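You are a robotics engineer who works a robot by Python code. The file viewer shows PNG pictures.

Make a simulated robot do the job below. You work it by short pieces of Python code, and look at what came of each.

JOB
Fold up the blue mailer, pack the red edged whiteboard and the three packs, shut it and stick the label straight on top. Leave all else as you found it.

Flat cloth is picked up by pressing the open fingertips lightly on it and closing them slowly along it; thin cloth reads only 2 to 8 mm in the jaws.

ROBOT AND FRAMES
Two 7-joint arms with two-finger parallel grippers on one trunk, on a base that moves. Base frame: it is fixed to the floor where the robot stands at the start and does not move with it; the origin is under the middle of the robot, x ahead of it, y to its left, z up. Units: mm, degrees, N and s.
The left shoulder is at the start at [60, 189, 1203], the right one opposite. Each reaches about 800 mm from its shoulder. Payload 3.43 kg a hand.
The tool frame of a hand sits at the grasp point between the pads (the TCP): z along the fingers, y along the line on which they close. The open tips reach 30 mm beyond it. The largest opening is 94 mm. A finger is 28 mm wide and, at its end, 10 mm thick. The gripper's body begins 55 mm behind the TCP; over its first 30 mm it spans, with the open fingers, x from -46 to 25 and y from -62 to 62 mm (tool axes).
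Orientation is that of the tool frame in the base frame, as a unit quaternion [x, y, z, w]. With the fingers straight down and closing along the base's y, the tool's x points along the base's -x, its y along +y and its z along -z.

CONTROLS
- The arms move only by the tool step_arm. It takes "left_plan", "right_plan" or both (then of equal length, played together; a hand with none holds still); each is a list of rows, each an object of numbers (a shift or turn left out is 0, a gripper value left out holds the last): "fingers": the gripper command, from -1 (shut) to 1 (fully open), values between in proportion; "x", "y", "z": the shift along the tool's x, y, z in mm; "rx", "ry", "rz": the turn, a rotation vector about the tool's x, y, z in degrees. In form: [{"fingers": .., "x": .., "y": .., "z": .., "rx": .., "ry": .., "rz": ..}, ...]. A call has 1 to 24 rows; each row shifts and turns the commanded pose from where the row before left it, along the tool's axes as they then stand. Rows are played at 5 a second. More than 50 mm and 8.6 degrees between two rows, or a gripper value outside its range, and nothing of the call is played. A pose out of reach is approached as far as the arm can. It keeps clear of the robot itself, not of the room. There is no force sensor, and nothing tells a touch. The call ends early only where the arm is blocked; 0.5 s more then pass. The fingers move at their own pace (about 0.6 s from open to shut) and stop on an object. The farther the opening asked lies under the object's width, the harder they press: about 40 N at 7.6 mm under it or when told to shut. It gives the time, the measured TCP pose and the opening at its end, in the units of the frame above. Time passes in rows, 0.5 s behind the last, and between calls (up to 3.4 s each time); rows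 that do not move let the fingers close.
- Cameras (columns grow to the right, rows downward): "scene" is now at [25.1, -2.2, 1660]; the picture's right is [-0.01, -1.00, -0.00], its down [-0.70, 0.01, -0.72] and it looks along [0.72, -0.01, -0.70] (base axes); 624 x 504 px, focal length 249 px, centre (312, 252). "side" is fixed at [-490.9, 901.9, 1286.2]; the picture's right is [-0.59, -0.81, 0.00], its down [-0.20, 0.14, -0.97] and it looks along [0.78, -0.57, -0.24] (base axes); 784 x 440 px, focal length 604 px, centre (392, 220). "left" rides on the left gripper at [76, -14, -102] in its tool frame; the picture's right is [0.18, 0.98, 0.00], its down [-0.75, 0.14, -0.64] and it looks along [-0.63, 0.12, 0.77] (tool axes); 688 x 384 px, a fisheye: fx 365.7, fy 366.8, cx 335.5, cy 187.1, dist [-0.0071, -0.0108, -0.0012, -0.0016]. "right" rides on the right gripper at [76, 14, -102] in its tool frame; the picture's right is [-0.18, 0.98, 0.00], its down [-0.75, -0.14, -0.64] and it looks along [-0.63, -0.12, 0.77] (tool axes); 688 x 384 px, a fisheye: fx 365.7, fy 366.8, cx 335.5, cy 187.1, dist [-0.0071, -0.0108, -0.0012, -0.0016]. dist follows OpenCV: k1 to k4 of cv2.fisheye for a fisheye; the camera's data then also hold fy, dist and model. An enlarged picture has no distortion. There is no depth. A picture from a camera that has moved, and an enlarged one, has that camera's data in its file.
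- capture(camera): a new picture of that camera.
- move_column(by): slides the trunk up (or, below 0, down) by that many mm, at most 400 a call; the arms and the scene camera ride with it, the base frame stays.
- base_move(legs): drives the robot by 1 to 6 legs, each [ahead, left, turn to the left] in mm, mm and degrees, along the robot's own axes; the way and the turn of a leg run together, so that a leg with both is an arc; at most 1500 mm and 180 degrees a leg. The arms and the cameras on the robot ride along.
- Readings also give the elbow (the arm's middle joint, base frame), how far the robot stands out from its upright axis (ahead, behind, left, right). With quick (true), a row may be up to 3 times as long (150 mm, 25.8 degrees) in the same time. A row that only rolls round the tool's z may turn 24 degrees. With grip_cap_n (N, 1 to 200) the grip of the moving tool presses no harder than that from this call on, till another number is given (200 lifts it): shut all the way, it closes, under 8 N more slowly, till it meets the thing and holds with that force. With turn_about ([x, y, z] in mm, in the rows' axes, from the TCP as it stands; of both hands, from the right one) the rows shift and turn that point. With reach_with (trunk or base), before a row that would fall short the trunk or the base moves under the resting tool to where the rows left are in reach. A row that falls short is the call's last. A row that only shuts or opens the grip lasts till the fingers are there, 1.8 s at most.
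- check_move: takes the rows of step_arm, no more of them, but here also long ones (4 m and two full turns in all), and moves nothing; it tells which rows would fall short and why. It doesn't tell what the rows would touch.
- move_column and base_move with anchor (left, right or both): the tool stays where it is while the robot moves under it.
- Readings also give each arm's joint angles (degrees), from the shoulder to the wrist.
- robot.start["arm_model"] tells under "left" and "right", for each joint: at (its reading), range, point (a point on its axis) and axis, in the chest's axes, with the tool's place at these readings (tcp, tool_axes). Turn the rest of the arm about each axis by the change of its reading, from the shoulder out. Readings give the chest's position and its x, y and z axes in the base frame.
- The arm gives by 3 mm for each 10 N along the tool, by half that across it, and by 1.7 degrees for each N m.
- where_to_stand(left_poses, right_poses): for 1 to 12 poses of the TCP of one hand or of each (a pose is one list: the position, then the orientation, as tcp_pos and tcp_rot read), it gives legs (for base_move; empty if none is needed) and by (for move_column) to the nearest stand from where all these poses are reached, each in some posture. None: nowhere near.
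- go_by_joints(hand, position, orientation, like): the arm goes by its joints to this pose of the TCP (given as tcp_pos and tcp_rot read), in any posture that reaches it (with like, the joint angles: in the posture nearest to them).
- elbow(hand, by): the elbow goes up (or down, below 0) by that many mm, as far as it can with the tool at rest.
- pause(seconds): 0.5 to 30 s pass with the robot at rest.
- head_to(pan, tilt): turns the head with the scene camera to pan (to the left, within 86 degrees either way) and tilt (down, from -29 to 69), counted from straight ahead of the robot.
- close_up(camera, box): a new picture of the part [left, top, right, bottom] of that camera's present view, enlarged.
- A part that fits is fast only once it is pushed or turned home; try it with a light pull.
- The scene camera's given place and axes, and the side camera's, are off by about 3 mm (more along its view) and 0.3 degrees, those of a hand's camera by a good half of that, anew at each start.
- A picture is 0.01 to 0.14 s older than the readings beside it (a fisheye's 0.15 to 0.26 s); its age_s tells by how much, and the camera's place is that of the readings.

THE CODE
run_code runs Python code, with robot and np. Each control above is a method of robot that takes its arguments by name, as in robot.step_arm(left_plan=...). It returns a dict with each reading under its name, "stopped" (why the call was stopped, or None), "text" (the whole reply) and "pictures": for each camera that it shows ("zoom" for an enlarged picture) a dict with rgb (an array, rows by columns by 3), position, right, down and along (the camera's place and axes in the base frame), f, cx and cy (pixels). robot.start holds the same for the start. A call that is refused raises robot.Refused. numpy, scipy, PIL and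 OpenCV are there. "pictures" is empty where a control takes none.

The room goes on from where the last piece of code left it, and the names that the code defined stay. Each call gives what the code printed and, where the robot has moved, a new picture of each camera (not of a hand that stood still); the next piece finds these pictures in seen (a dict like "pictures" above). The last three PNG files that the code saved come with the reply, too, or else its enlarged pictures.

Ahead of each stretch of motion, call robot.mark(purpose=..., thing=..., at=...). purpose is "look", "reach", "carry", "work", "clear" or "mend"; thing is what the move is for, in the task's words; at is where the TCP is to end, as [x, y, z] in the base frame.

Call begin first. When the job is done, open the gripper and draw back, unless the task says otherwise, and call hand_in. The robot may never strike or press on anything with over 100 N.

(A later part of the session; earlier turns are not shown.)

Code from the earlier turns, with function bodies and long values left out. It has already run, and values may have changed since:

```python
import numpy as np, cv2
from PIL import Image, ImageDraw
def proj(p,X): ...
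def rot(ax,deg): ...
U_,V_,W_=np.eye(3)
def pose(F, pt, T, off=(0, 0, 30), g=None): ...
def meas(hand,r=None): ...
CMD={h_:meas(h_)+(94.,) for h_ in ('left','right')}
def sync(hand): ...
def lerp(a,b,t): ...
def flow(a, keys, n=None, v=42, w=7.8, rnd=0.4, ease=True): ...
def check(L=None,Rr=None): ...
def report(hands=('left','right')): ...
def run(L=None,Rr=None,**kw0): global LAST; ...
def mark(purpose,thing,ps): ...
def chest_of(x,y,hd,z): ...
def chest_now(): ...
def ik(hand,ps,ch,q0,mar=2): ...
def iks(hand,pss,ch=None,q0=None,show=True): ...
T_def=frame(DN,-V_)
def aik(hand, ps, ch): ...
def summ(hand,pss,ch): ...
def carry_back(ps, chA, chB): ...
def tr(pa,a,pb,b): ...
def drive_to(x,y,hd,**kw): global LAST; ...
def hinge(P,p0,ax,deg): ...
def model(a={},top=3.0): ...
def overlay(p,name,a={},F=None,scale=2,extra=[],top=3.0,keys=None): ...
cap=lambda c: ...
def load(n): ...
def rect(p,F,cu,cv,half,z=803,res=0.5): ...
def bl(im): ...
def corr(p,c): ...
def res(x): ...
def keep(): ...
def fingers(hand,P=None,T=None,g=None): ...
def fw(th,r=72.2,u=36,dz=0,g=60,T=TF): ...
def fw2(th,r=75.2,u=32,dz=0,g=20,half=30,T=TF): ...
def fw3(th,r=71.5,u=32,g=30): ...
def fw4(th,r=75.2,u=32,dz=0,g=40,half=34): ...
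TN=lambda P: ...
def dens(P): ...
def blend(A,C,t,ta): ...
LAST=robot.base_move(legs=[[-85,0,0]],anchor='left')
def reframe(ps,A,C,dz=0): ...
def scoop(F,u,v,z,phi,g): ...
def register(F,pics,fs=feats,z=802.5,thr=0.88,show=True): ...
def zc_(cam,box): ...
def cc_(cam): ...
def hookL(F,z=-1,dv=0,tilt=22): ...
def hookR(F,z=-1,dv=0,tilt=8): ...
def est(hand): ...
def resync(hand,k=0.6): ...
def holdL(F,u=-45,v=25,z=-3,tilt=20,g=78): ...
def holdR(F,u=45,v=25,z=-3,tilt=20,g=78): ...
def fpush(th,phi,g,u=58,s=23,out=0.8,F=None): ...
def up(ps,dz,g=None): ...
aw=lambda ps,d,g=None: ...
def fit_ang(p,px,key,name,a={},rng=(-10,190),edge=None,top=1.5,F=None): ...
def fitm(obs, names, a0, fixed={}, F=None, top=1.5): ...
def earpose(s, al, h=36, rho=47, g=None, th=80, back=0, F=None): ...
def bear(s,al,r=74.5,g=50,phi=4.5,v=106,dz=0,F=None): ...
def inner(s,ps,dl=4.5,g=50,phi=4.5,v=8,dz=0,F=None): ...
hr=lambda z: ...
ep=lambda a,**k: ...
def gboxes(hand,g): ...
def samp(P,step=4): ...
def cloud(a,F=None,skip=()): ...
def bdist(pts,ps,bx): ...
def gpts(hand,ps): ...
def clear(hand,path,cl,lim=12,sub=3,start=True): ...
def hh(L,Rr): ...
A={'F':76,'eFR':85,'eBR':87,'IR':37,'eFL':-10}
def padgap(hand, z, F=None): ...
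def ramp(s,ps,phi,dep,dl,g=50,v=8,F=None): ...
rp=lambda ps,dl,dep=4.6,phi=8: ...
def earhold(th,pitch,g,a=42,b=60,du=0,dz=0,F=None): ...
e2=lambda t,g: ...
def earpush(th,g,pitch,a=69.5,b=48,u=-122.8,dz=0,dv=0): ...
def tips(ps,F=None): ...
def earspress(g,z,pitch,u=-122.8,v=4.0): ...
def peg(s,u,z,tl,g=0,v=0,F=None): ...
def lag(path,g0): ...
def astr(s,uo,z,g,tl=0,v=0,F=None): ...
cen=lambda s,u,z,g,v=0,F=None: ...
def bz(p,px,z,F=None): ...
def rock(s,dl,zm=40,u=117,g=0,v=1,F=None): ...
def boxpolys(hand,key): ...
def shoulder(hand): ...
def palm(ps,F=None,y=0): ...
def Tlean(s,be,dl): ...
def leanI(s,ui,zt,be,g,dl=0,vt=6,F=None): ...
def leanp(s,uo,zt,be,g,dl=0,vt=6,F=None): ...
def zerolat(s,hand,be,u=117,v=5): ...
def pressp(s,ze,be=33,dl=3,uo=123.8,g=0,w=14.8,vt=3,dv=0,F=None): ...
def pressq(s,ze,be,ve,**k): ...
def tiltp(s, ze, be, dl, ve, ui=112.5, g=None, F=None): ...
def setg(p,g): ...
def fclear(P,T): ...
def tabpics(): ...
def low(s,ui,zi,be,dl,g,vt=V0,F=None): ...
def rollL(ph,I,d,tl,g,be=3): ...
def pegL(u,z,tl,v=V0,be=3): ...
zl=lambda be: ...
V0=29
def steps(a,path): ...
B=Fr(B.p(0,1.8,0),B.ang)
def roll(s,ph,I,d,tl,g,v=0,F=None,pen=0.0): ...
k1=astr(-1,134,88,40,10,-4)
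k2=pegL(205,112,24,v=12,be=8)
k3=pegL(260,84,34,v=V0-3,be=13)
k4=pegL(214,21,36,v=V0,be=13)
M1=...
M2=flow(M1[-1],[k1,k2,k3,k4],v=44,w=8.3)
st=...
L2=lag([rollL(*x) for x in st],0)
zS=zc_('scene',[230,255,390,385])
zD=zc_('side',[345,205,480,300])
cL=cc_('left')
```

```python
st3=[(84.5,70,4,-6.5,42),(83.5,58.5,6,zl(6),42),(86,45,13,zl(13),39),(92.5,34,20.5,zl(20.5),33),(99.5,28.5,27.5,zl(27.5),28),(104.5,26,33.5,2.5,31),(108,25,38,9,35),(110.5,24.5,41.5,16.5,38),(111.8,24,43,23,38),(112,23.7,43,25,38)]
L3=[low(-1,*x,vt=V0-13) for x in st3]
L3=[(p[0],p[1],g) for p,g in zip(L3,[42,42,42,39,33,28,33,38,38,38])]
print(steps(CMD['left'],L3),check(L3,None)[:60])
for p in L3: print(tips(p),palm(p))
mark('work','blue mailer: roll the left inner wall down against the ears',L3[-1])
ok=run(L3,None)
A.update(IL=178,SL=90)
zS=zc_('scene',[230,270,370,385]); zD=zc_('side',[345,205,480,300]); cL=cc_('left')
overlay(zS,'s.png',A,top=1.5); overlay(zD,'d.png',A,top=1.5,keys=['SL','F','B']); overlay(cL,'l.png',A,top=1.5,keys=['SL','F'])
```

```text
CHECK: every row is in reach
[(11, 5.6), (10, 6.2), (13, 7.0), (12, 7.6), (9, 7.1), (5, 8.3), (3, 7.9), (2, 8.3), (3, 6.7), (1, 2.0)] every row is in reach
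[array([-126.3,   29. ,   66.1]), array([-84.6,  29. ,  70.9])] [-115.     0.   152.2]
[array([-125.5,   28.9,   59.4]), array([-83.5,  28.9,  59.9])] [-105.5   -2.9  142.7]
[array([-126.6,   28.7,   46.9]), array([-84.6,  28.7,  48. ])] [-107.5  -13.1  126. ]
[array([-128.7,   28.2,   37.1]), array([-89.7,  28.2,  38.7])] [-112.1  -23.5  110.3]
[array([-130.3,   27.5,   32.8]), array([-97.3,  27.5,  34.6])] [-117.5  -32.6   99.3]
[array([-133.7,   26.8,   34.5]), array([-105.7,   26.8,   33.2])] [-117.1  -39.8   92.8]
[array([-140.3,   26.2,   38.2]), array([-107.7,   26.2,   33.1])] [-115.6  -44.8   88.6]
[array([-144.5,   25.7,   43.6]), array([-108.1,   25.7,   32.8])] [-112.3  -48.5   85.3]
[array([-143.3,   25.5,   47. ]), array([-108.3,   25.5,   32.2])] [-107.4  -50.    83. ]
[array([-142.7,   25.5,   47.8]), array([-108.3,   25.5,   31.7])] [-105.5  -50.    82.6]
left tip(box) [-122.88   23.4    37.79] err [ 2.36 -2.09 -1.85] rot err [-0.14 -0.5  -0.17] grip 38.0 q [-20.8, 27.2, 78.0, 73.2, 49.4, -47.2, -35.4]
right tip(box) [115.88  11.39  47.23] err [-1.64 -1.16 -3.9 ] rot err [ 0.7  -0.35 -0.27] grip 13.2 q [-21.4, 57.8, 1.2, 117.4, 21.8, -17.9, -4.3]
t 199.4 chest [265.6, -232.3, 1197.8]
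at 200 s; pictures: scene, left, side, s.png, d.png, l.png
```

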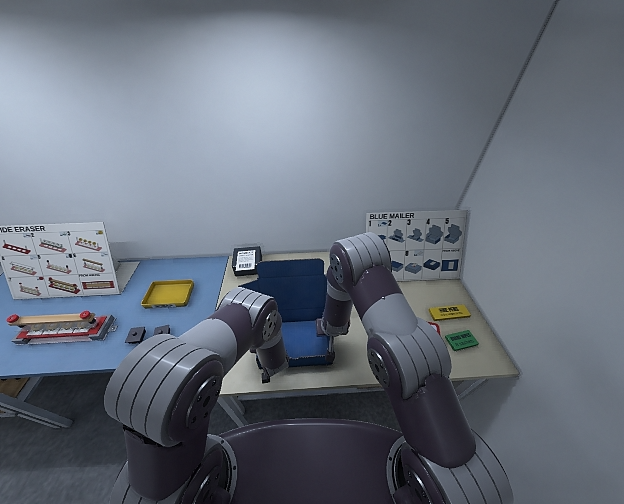

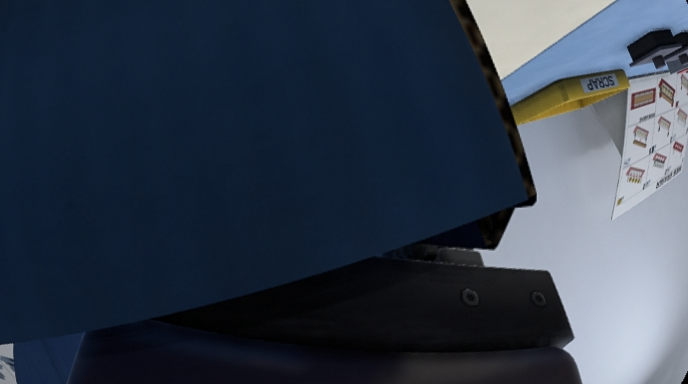

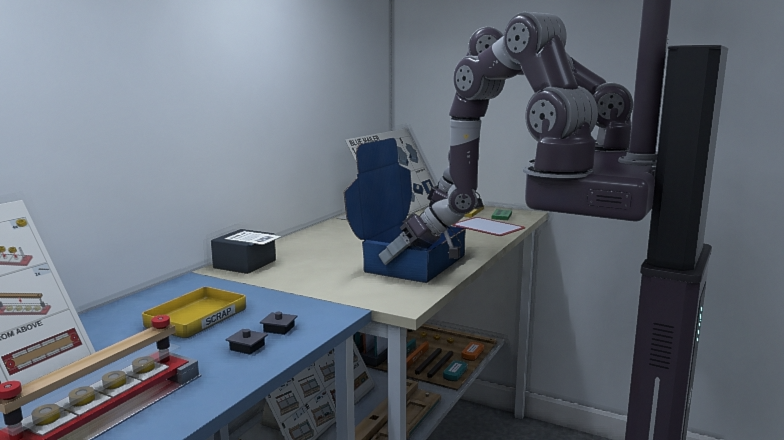

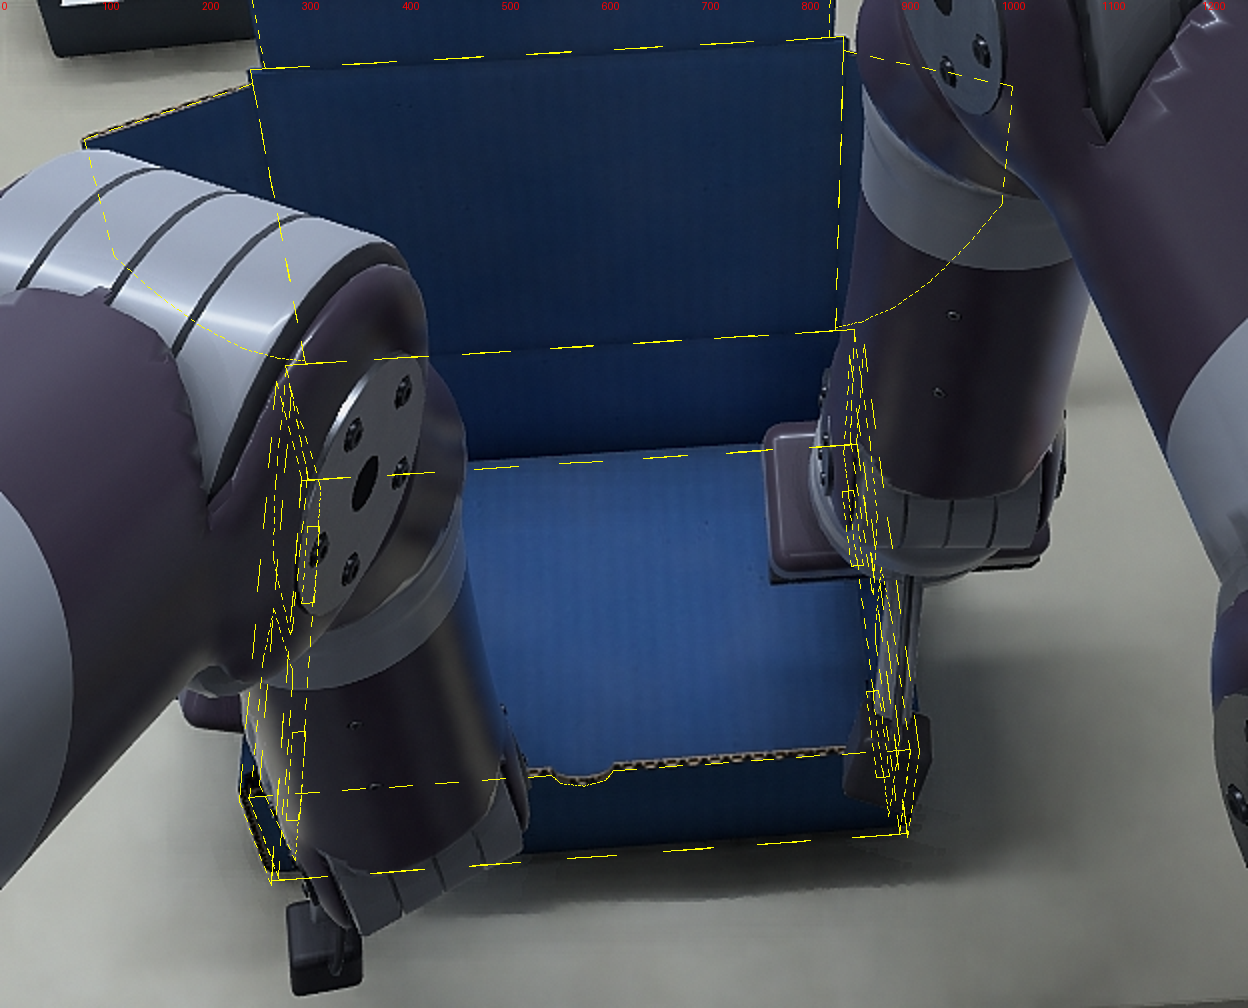

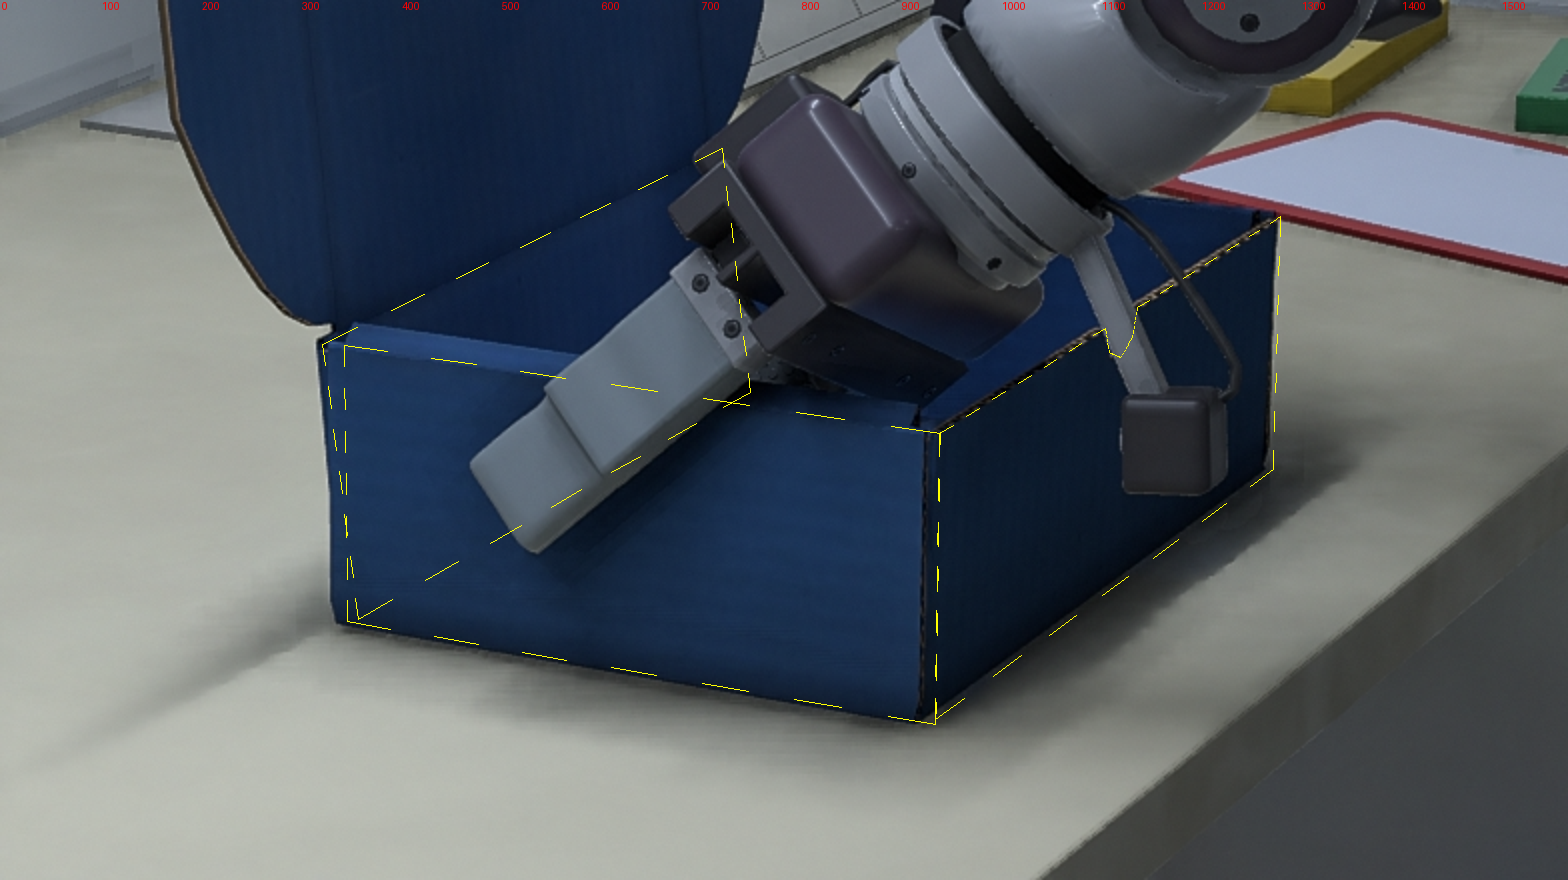

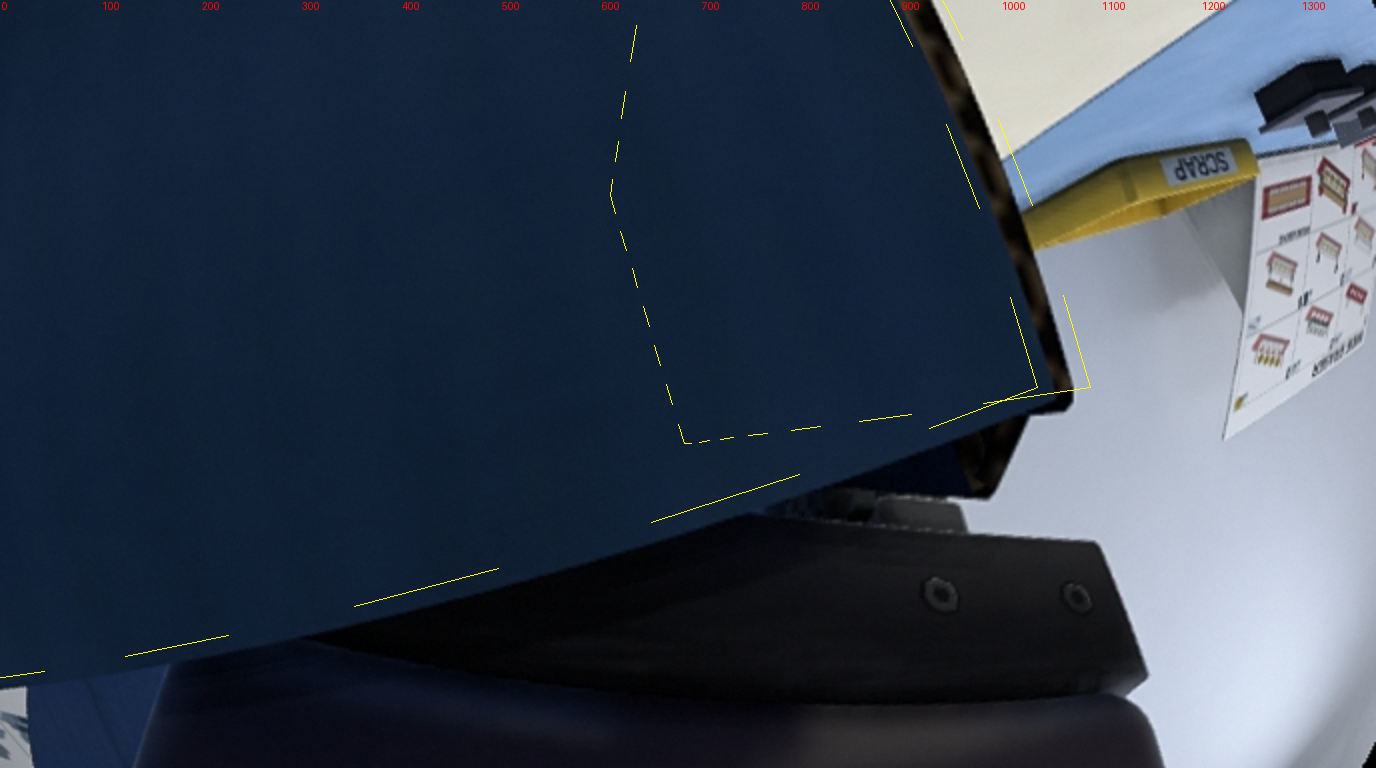

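```python
p=CMD['left'];L4=[setg(p,0)]+[aw(p,(-0.08*d,0.17*d,-d),0) for d in (4,9,13.5,17,19)]
mark('work','blue mailer: press the left inner wall out and its top down till the tabs click',L4[-1])
ok=run(L4,None,grip_cap_n=8.5)
if not ok: sync('left');sync('right')
P,T=meas('left');pm=(P,T,LAST['left_grip_width']);print(tips(pm),palm(pm),palm(pm,B,10))
def tabpicsL():
    z2=zc_('left',[445,160,575,290]); Image.fromarray((np.clip((z2['rgb']/255.)**0.55,0,1)*255).astype(np.uint8)).save('l.png')
    pR=cc_('right');q=proj(pR,B.p(-113,44,3))[0];print(q)
    z1=zc_('right',[min(q[0]-35,618),max(q[1]-35,0),min(q[0]+35,688),max(q[1]-35,0)+70]); Image.fromarray((np.clip((z1['rgb']/255.)**0.6,0,1)*255).astype(np.uint8)).save('r.png')
tabpicsL()
```

```text
left tip(box) [-124.6    23.97   30.29] err [ 2.26 -4.31 10.05] rot err [-1.37 -0.24 -0.15] grip 36.1 q [-20.0, 29.6, 76.7, 71.8, 49.9, -45.8, -36.9]
right tip(box) [117.93   9.99  48.35] err [ 0.43 -2.61 -2.8 ] rot err [ 0.83 -0.22 -0.5 ] grip 12.9 q [-21.2, 58.2, 1.1, 117.1, 22.3, -17.9, -4.6]
t 201.3 chest [262.7, -234.3, 1199.3]
[array([-141. ,   24.2,   37.8]), array([-108.2,   23.7,   22.7])] [-105.   -50.5   75. ] [-114.1  -50.4   79.1]
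[656.25  70.73]
at 202 s; pictures: scene, left, side, l.png, r.png
```

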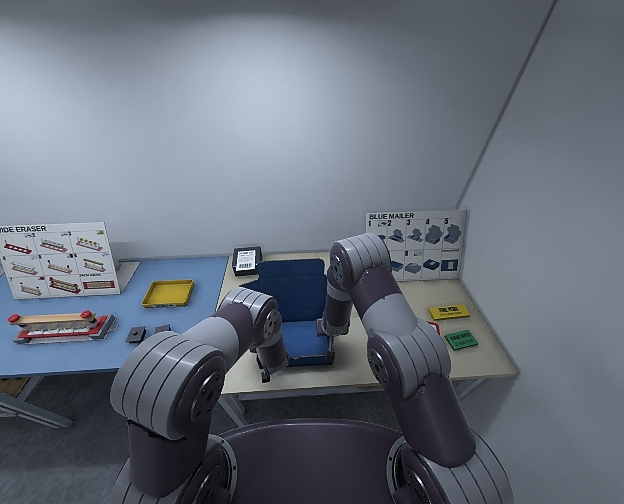

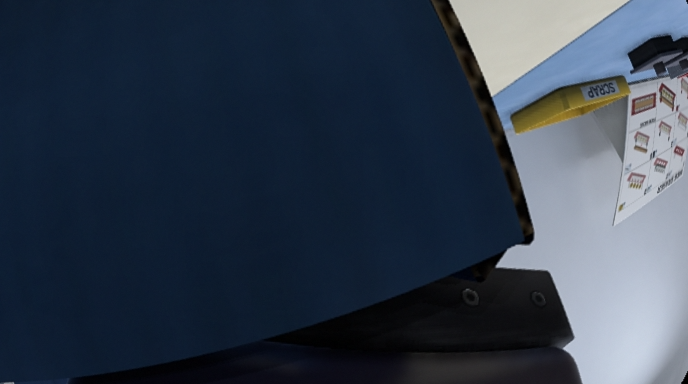

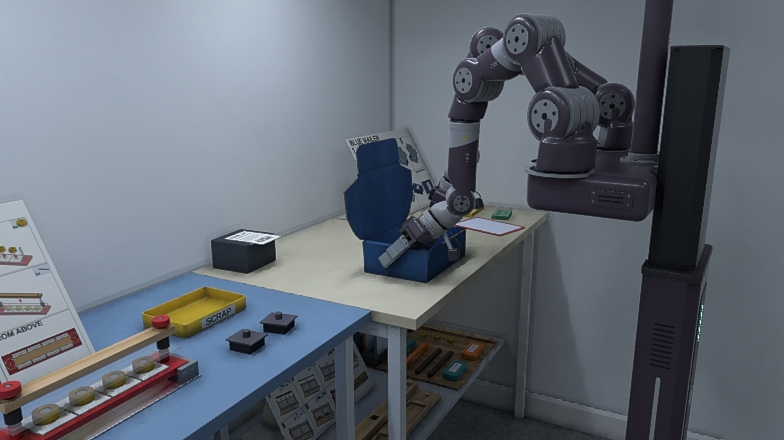

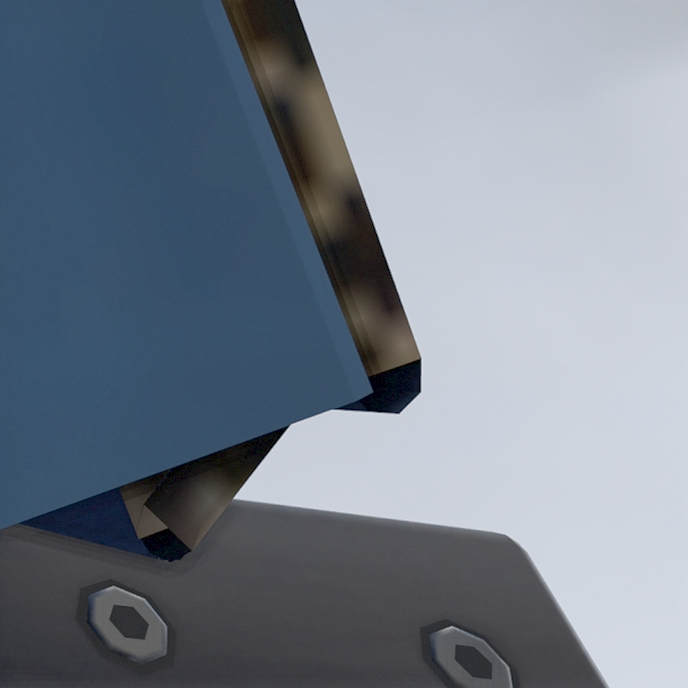

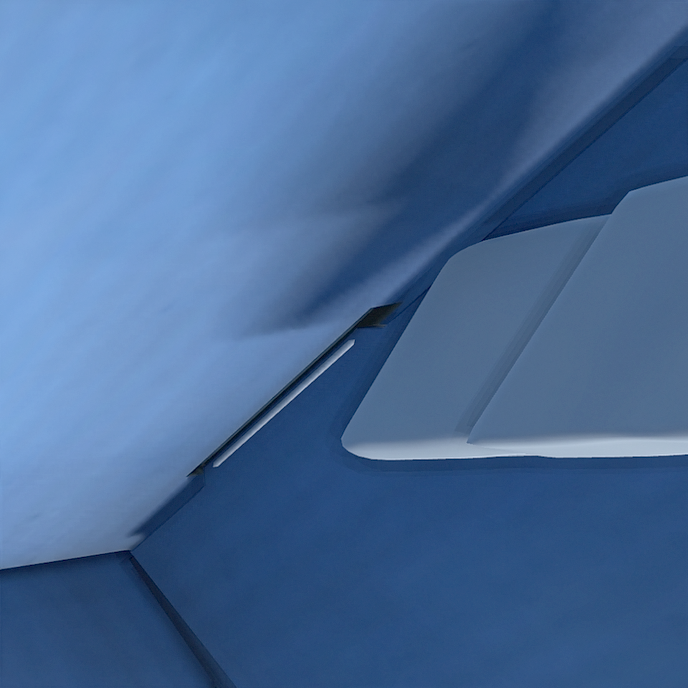

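```python
top=B.p(np.array([[u,-83.3+dv,76.5] for u in np.arange(-120,0,2.) for dv in (1.5,-1.5)]));print(fclear(*meas('left')))
z1=zc_('right',[640,52,675,87]); 
z1['rgb']=(np.clip((z1['rgb']/255.)**0.6,0,1)*255).astype(np.uint8);overlay(z1,'r.png',A,keys=[])
print(z1['f'],B.inv(z1['position']))
z3=zc_('side',[410,228,460,262]); Image.fromarray((np.clip((z3['rgb']/255.)**0.6,0,1)*255).astype(np.uint8)).resize((1568,880),Image.BICUBIC).save('d.png')
```

```text
(np.float64(19.2), np.float64(4.9), np.float64(17.0))
1964.2 [  99.65 -106.94  144.45]
at 202 s; pictures: r.png, d.png
```

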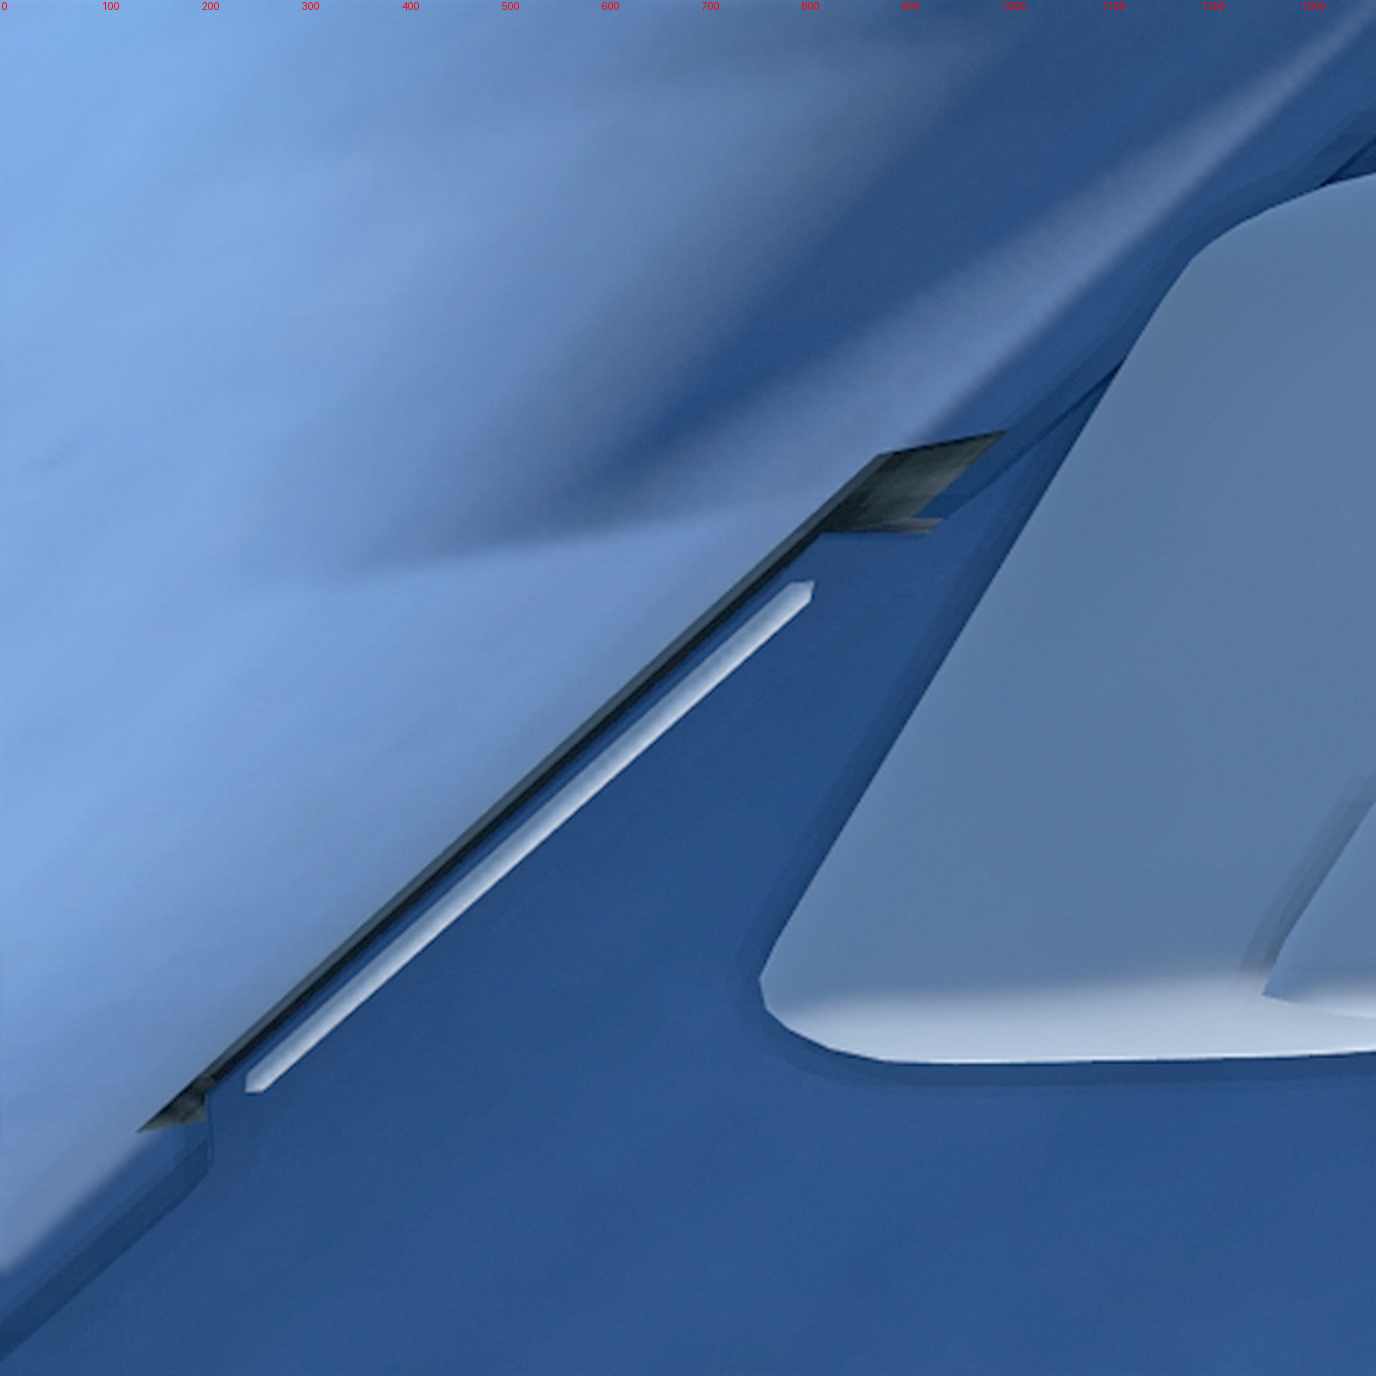

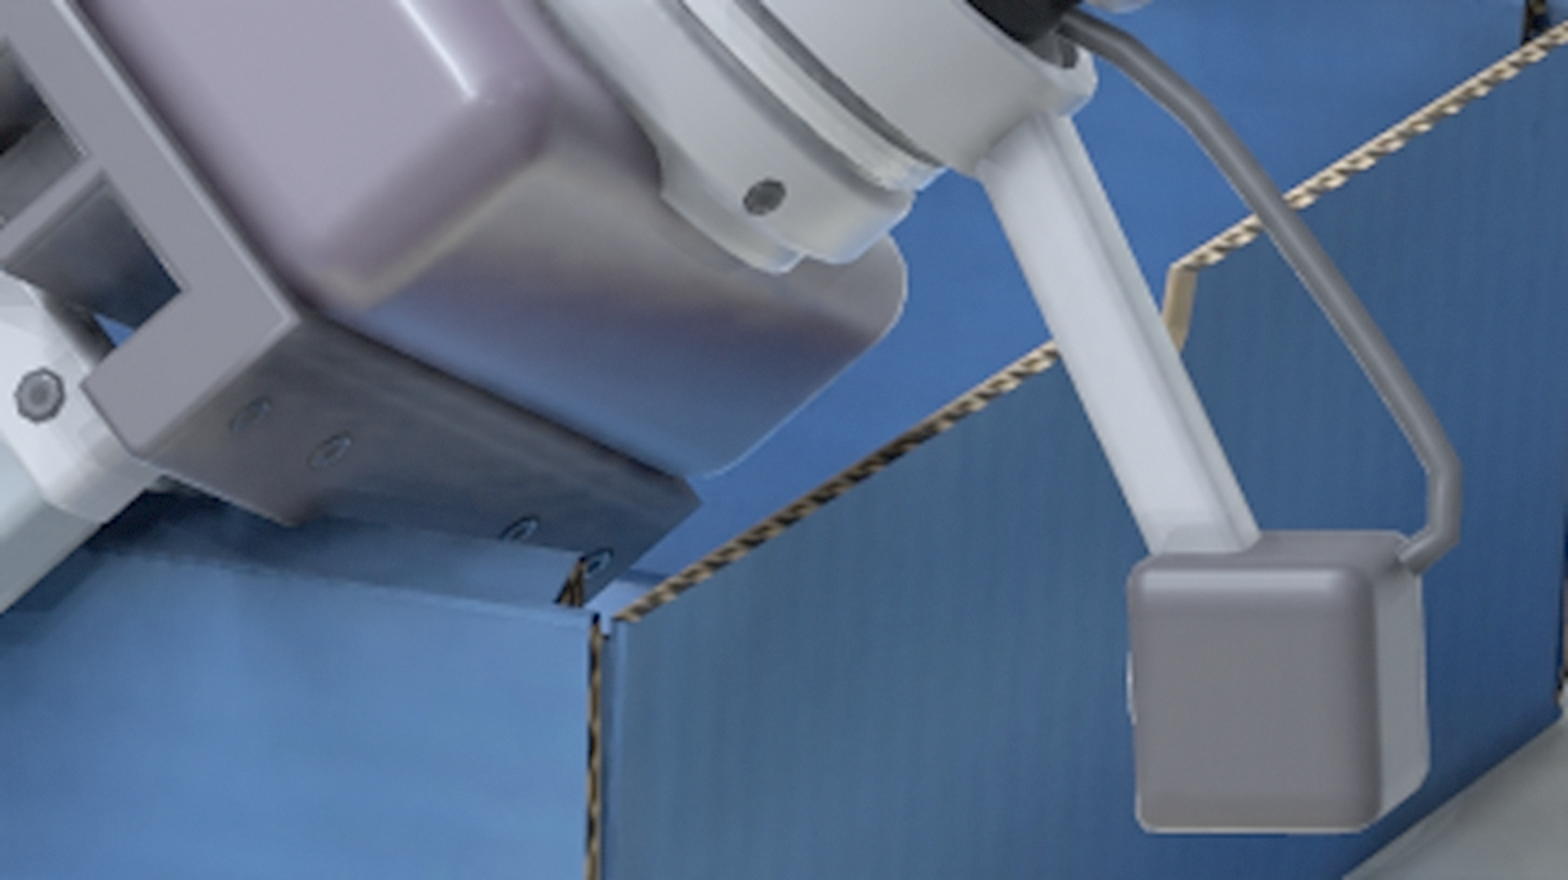

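```python
import inspect
tabpicsL()
z=zc_('scene',[230,255,390,385]); Image.fromarray(z['rgb']).save('s.png')
report()
print(LAST['text'])
```

```text
[656.25  70.73]
left tip(box) [-124.6    23.97   30.29] err [ 2.26 -4.31 10.05] rot err [-1.37 -0.24 -0.15] grip 36.1 q [-20.0, 29.6, 76.7, 71.8, 49.9, -45.8, -36.9]
right tip(box) [117.93   9.99  48.35] err [ 0.43 -2.61 -2.8 ] rot err [ 0.83 -0.22 -0.5 ] grip 12.9 q [-21.2, 58.2, 1.1, 117.1, 22.3, -17.9, -4.6]
time_s: 201.3
left_tcp_pos: [607.7, 88.1, 850.7]
left_tcp_rot: [-0.125, 0.908, 0.271, 0.294]
left_grip_width: 36.1
left_joint angles: [-20.0, 29.6, 76.7, 71.8, 49.9, -45.8, -36.9]
left_elbow: [473.1, -28.4, 1258.9]
right_tcp_pos: [705.4, -123.7, 876.3]
right_tcp_rot: [-0.217, 0.959, 0.039, 0.181]
right_grip_width: 12.9
right_joint angles: [-21.2, 58.2, 1.1, 117.1, 22.3, -17.9, -4.6]
right_elbow: [603.9, -187.2, 1334.8]
left joints allow a turn about the tool's z of: [150.0, -210.0]
trunk travel left (down, up): [-771.0, 219.0]
robot x, y, heading: [263.5, -237.1, 22.0]
stands out: [475.0, 253.0, 273.0, 273.0]
chest position: [262.7, -234.3, 1199.3]
chest axes: [[0.9265, 0.3763, 0.0015], [-0.3763, 0.9265, -0.0001], [-0.0014, -0.0005, 1.0]]
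head pan, tilt: [-0.5, 44.0]
at 202 s; pictures: l.png, r.png, s.png
```

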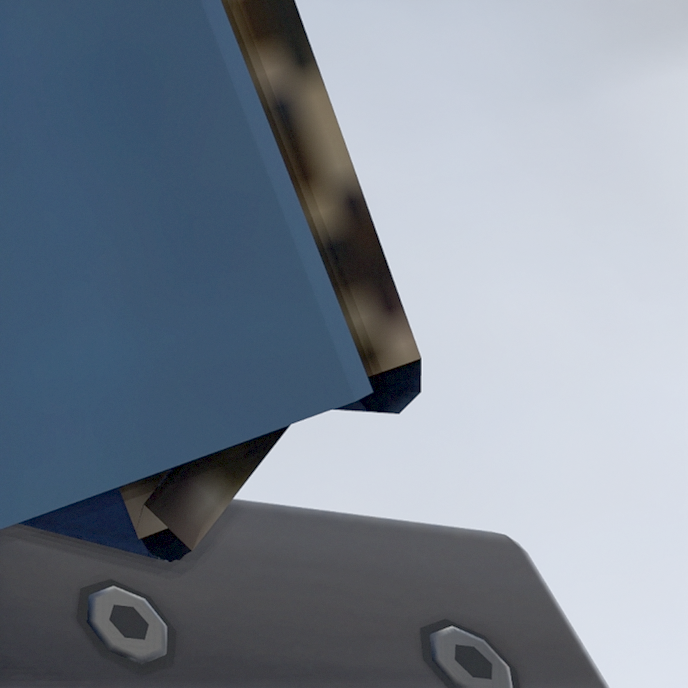

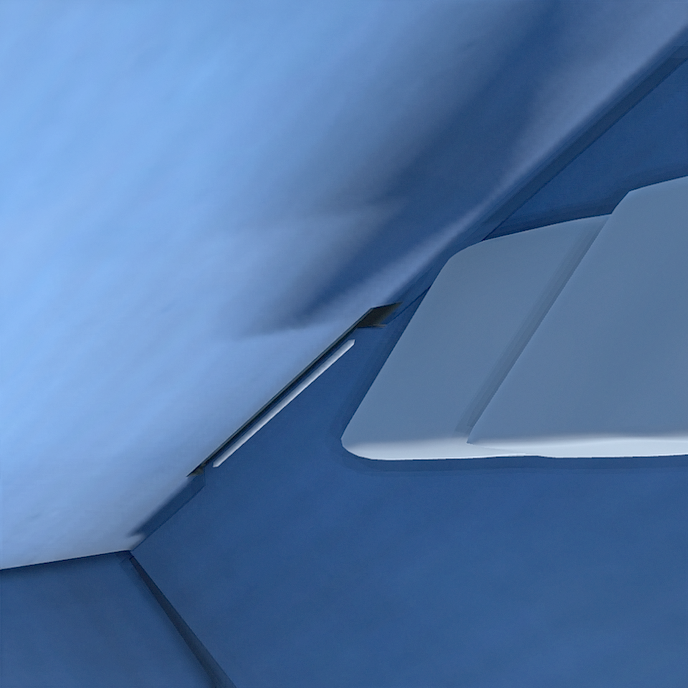

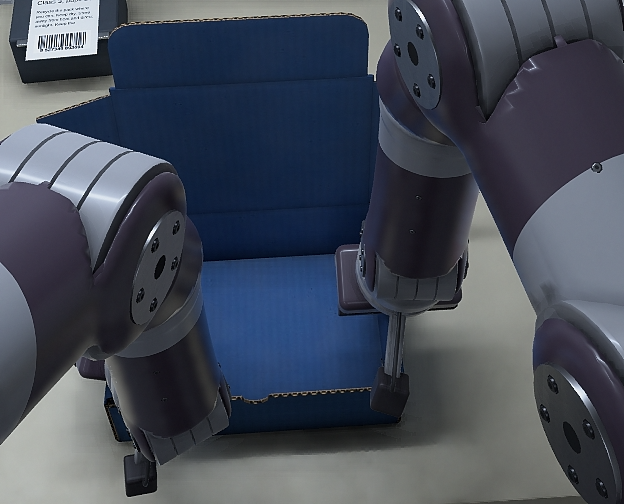

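```python
c=CMD['left']
o=B.d(np.array([-np.cos(np.radians(25)),0,np.sin(np.radians(25))]))
p1=(c[0]+0.9*o+np.array([0,0,-1.0]),c[1],39.6)
mark('work','left wall of the blue mailer: press its tabs home',p1)
run([lerp((c[0],c[1],39.6),p1,0.5),p1]+[p1]*6,None)
tabpicsL()
```

```text
left tip(box) [-122.84   23.71   27.12] err [ 4.73 -4.34  7.77] rot err [-2.12 -0.33 -0.35] grip 40.9 q [-19.9, 30.0, 76.3, 71.7, 50.0, -45.1, -37.3]
right tip(box) [118.19   9.67  48.35] err [ 0.62 -2.92 -2.8 ] rot err [ 0.81 -0.31 -0.63] grip 12.9 q [-21.3, 58.1, 1.2, 117.2, 22.1, -18.0, -4.5]
t 203.9 chest [262.3, -235.4, 1198.9]
[655.98  71.12]
at 204 s; pictures: scene, left, side, l.png, r.png
```

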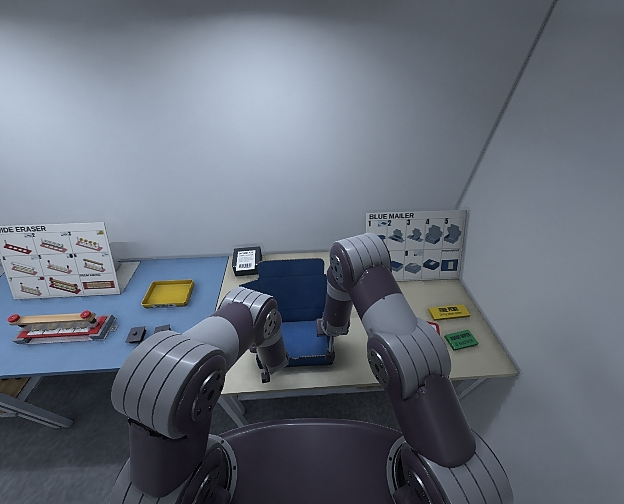

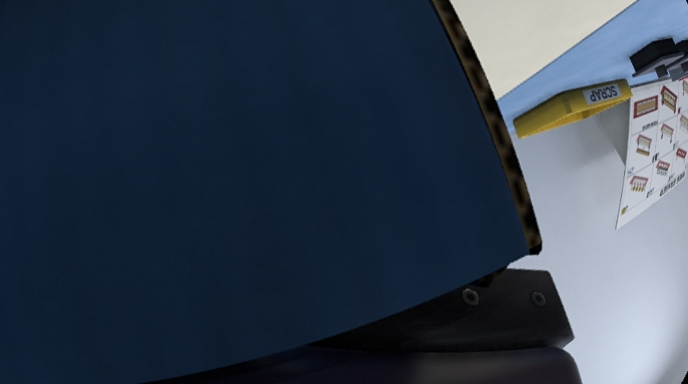

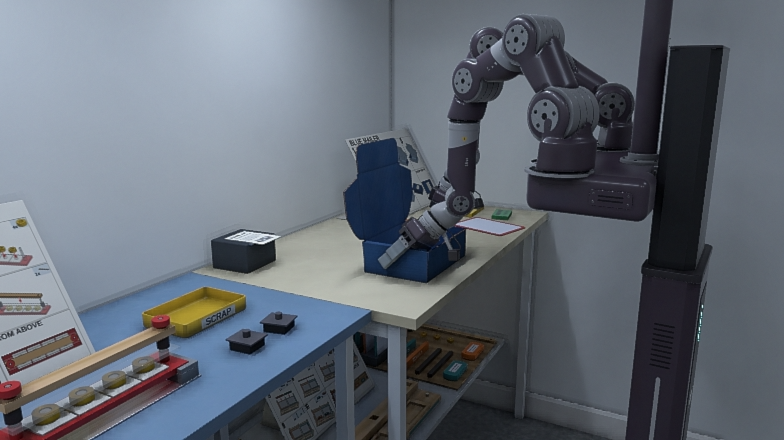

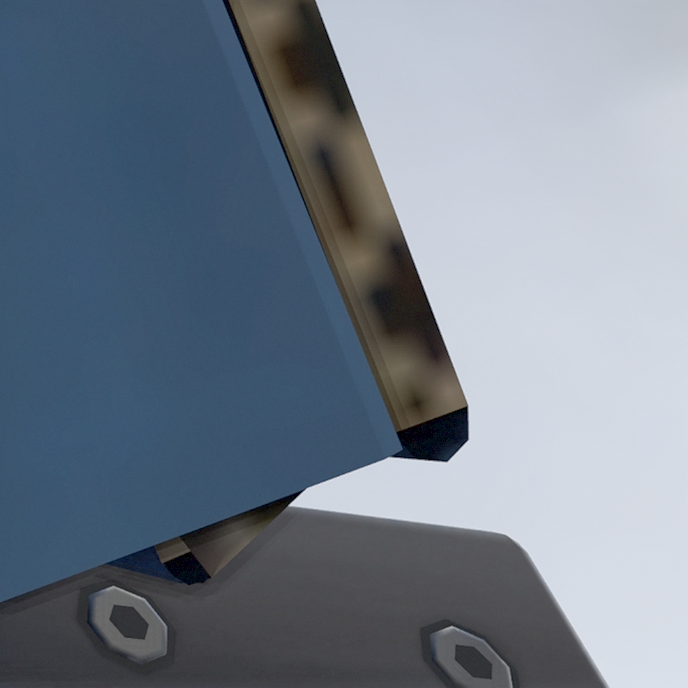

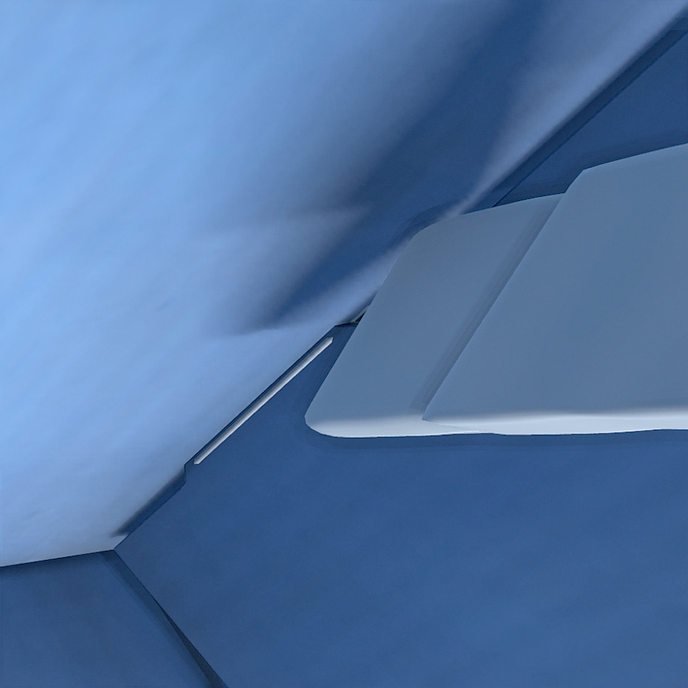

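```python
pR=cc_('right')
z1=zc_('right',[628,62,662,96]); Image.fromarray((np.clip((z1['rgb']/255.)**0.6,0,1)*255).astype(np.uint8)).save('r.png')
for pt in [(-111.6,34,3),(-111.6,54,3),(-111.6,60,3),(-112.5,54,3),(-112.5,54,4),(-110.6,54,3)]:
    print(pt,proj(z1,B.p(*pt)))
print(B.inv(pR['position']))
```

```text
(-111.6, 34, 3) [[647.79 124.16]]
(-111.6, 54, 3) [[390.19 361.71]]
(-111.6, 60, 3) [[322.19 424.41]]
(-112.5, 54, 3) [[403.35 359.5 ]]
(-112.5, 54, 4) [[412.   368.11]]
(-110.6, 54, 3) [[375.58 364.15]]
[ 100.   -107.12  144.45]
at 204 s; pictures: r.png
```

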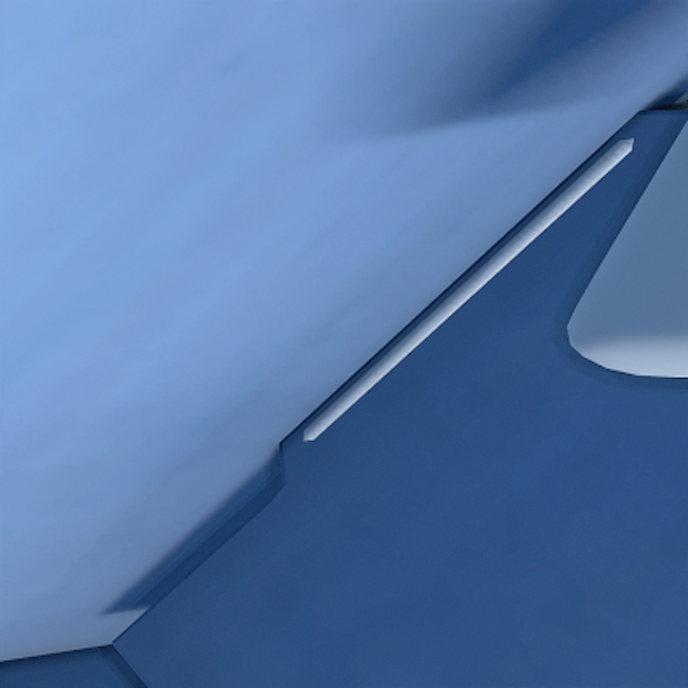

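```python
c=CMD['left']
p1=(c[0],c[1],0)
run([p1]*7,None,grip_cap_n=14)
tabpicsL()
```

```text
left tip(box) [-122.78   23.99   27.48] err [ 4.99 -4.02  8.07] rot err [-1.95 -0.34  0.25] grip 39.2 q [-20.1, 30.1, 76.2, 71.7, 50.5, -45.2, -37.1]
right tip(box) [118.28   9.4   48.35] err [ 0.71 -3.19 -2.8 ] rot err [ 0.81 -0.31 -0.63] grip 12.9 q [-21.3, 58.1, 1.2, 117.3, 22.1, -18.0, -4.4]
t 205.9 chest [262.3, -235.4, 1198.9]
[658.82  71.39]
at 206 s; pictures: scene, side, l.png, r.png
```

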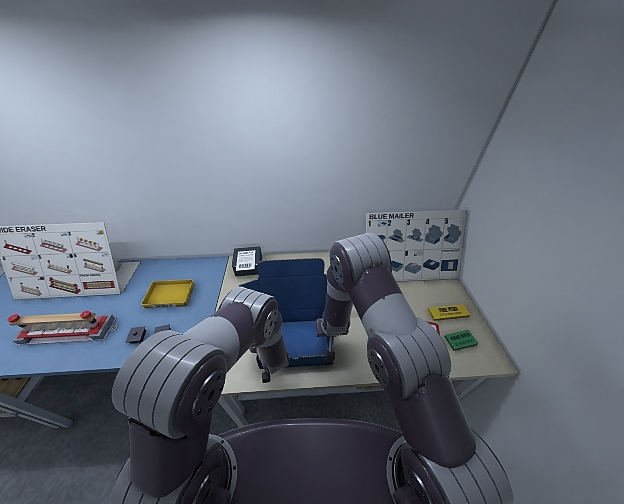

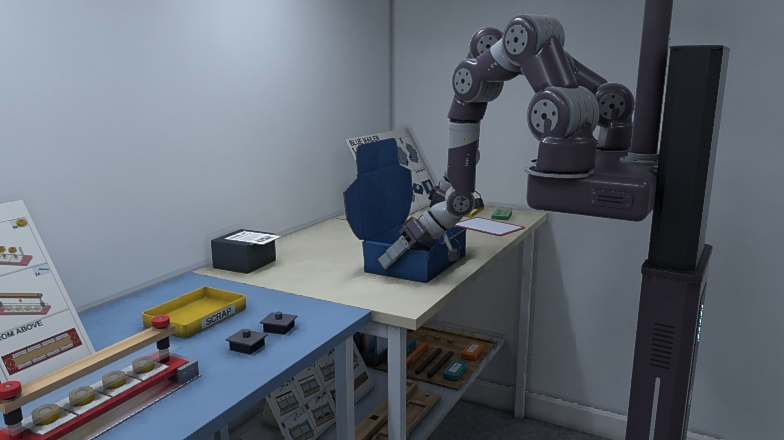

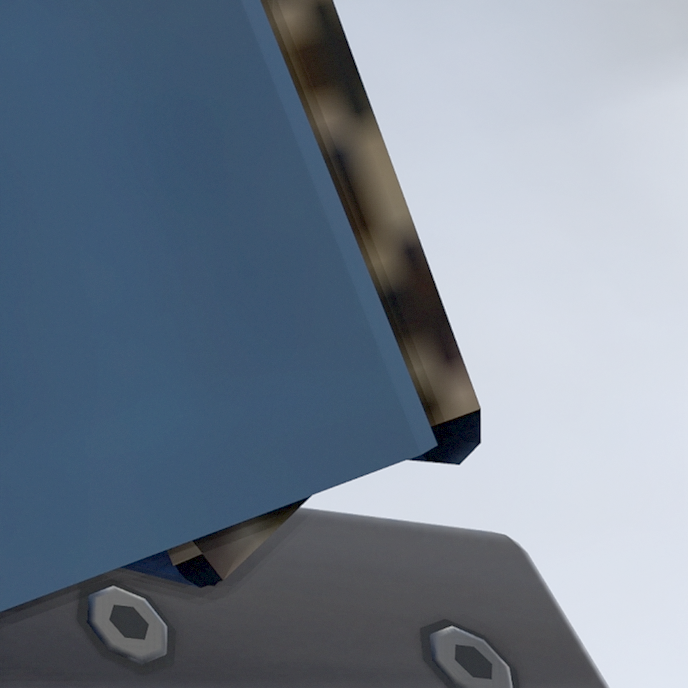

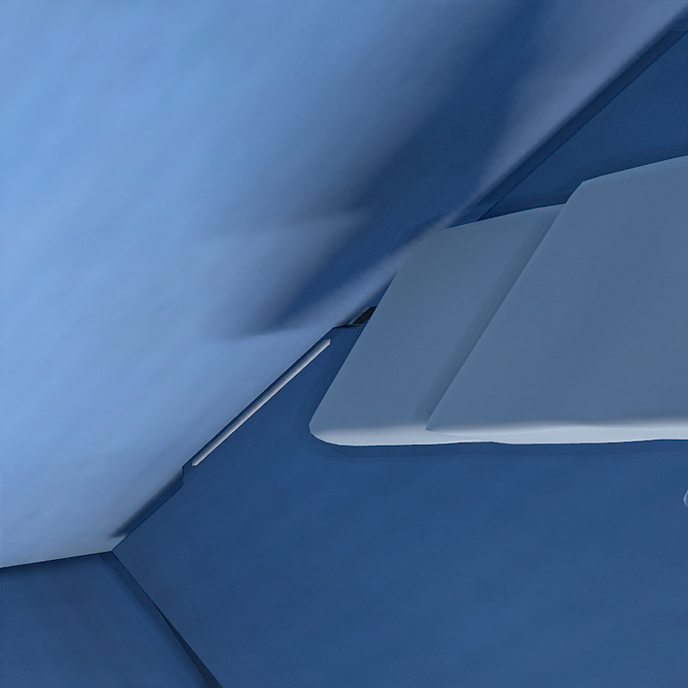

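```python
c=CMD['left']
p1=(c[0],c[1],0)
run([p1]*6,None,grip_cap_n=28)
tabpicsL()
```

```text
left tip(box) [-125.05   24.9    29.35] err [ 2.79 -3.06  9.97] rot err [-1.87 -0.65  0.75] grip 35.9 q [-19.9, 29.9, 76.2, 71.8, 50.6, -45.1, -36.8]
right tip(box) [116.34  10.46  47.05] err [-1.23 -2.14 -4.1 ] rot err [ 0.81 -0.31 -0.63] grip 12.9 q [-21.2, 58.0, 1.2, 117.3, 21.9, -18.0, -4.4]
t 207.2 chest [261.8, -234.9, 1198.9]
[658.86  72.01]
at 207 s; pictures: scene, left, side, l.png, r.png
```

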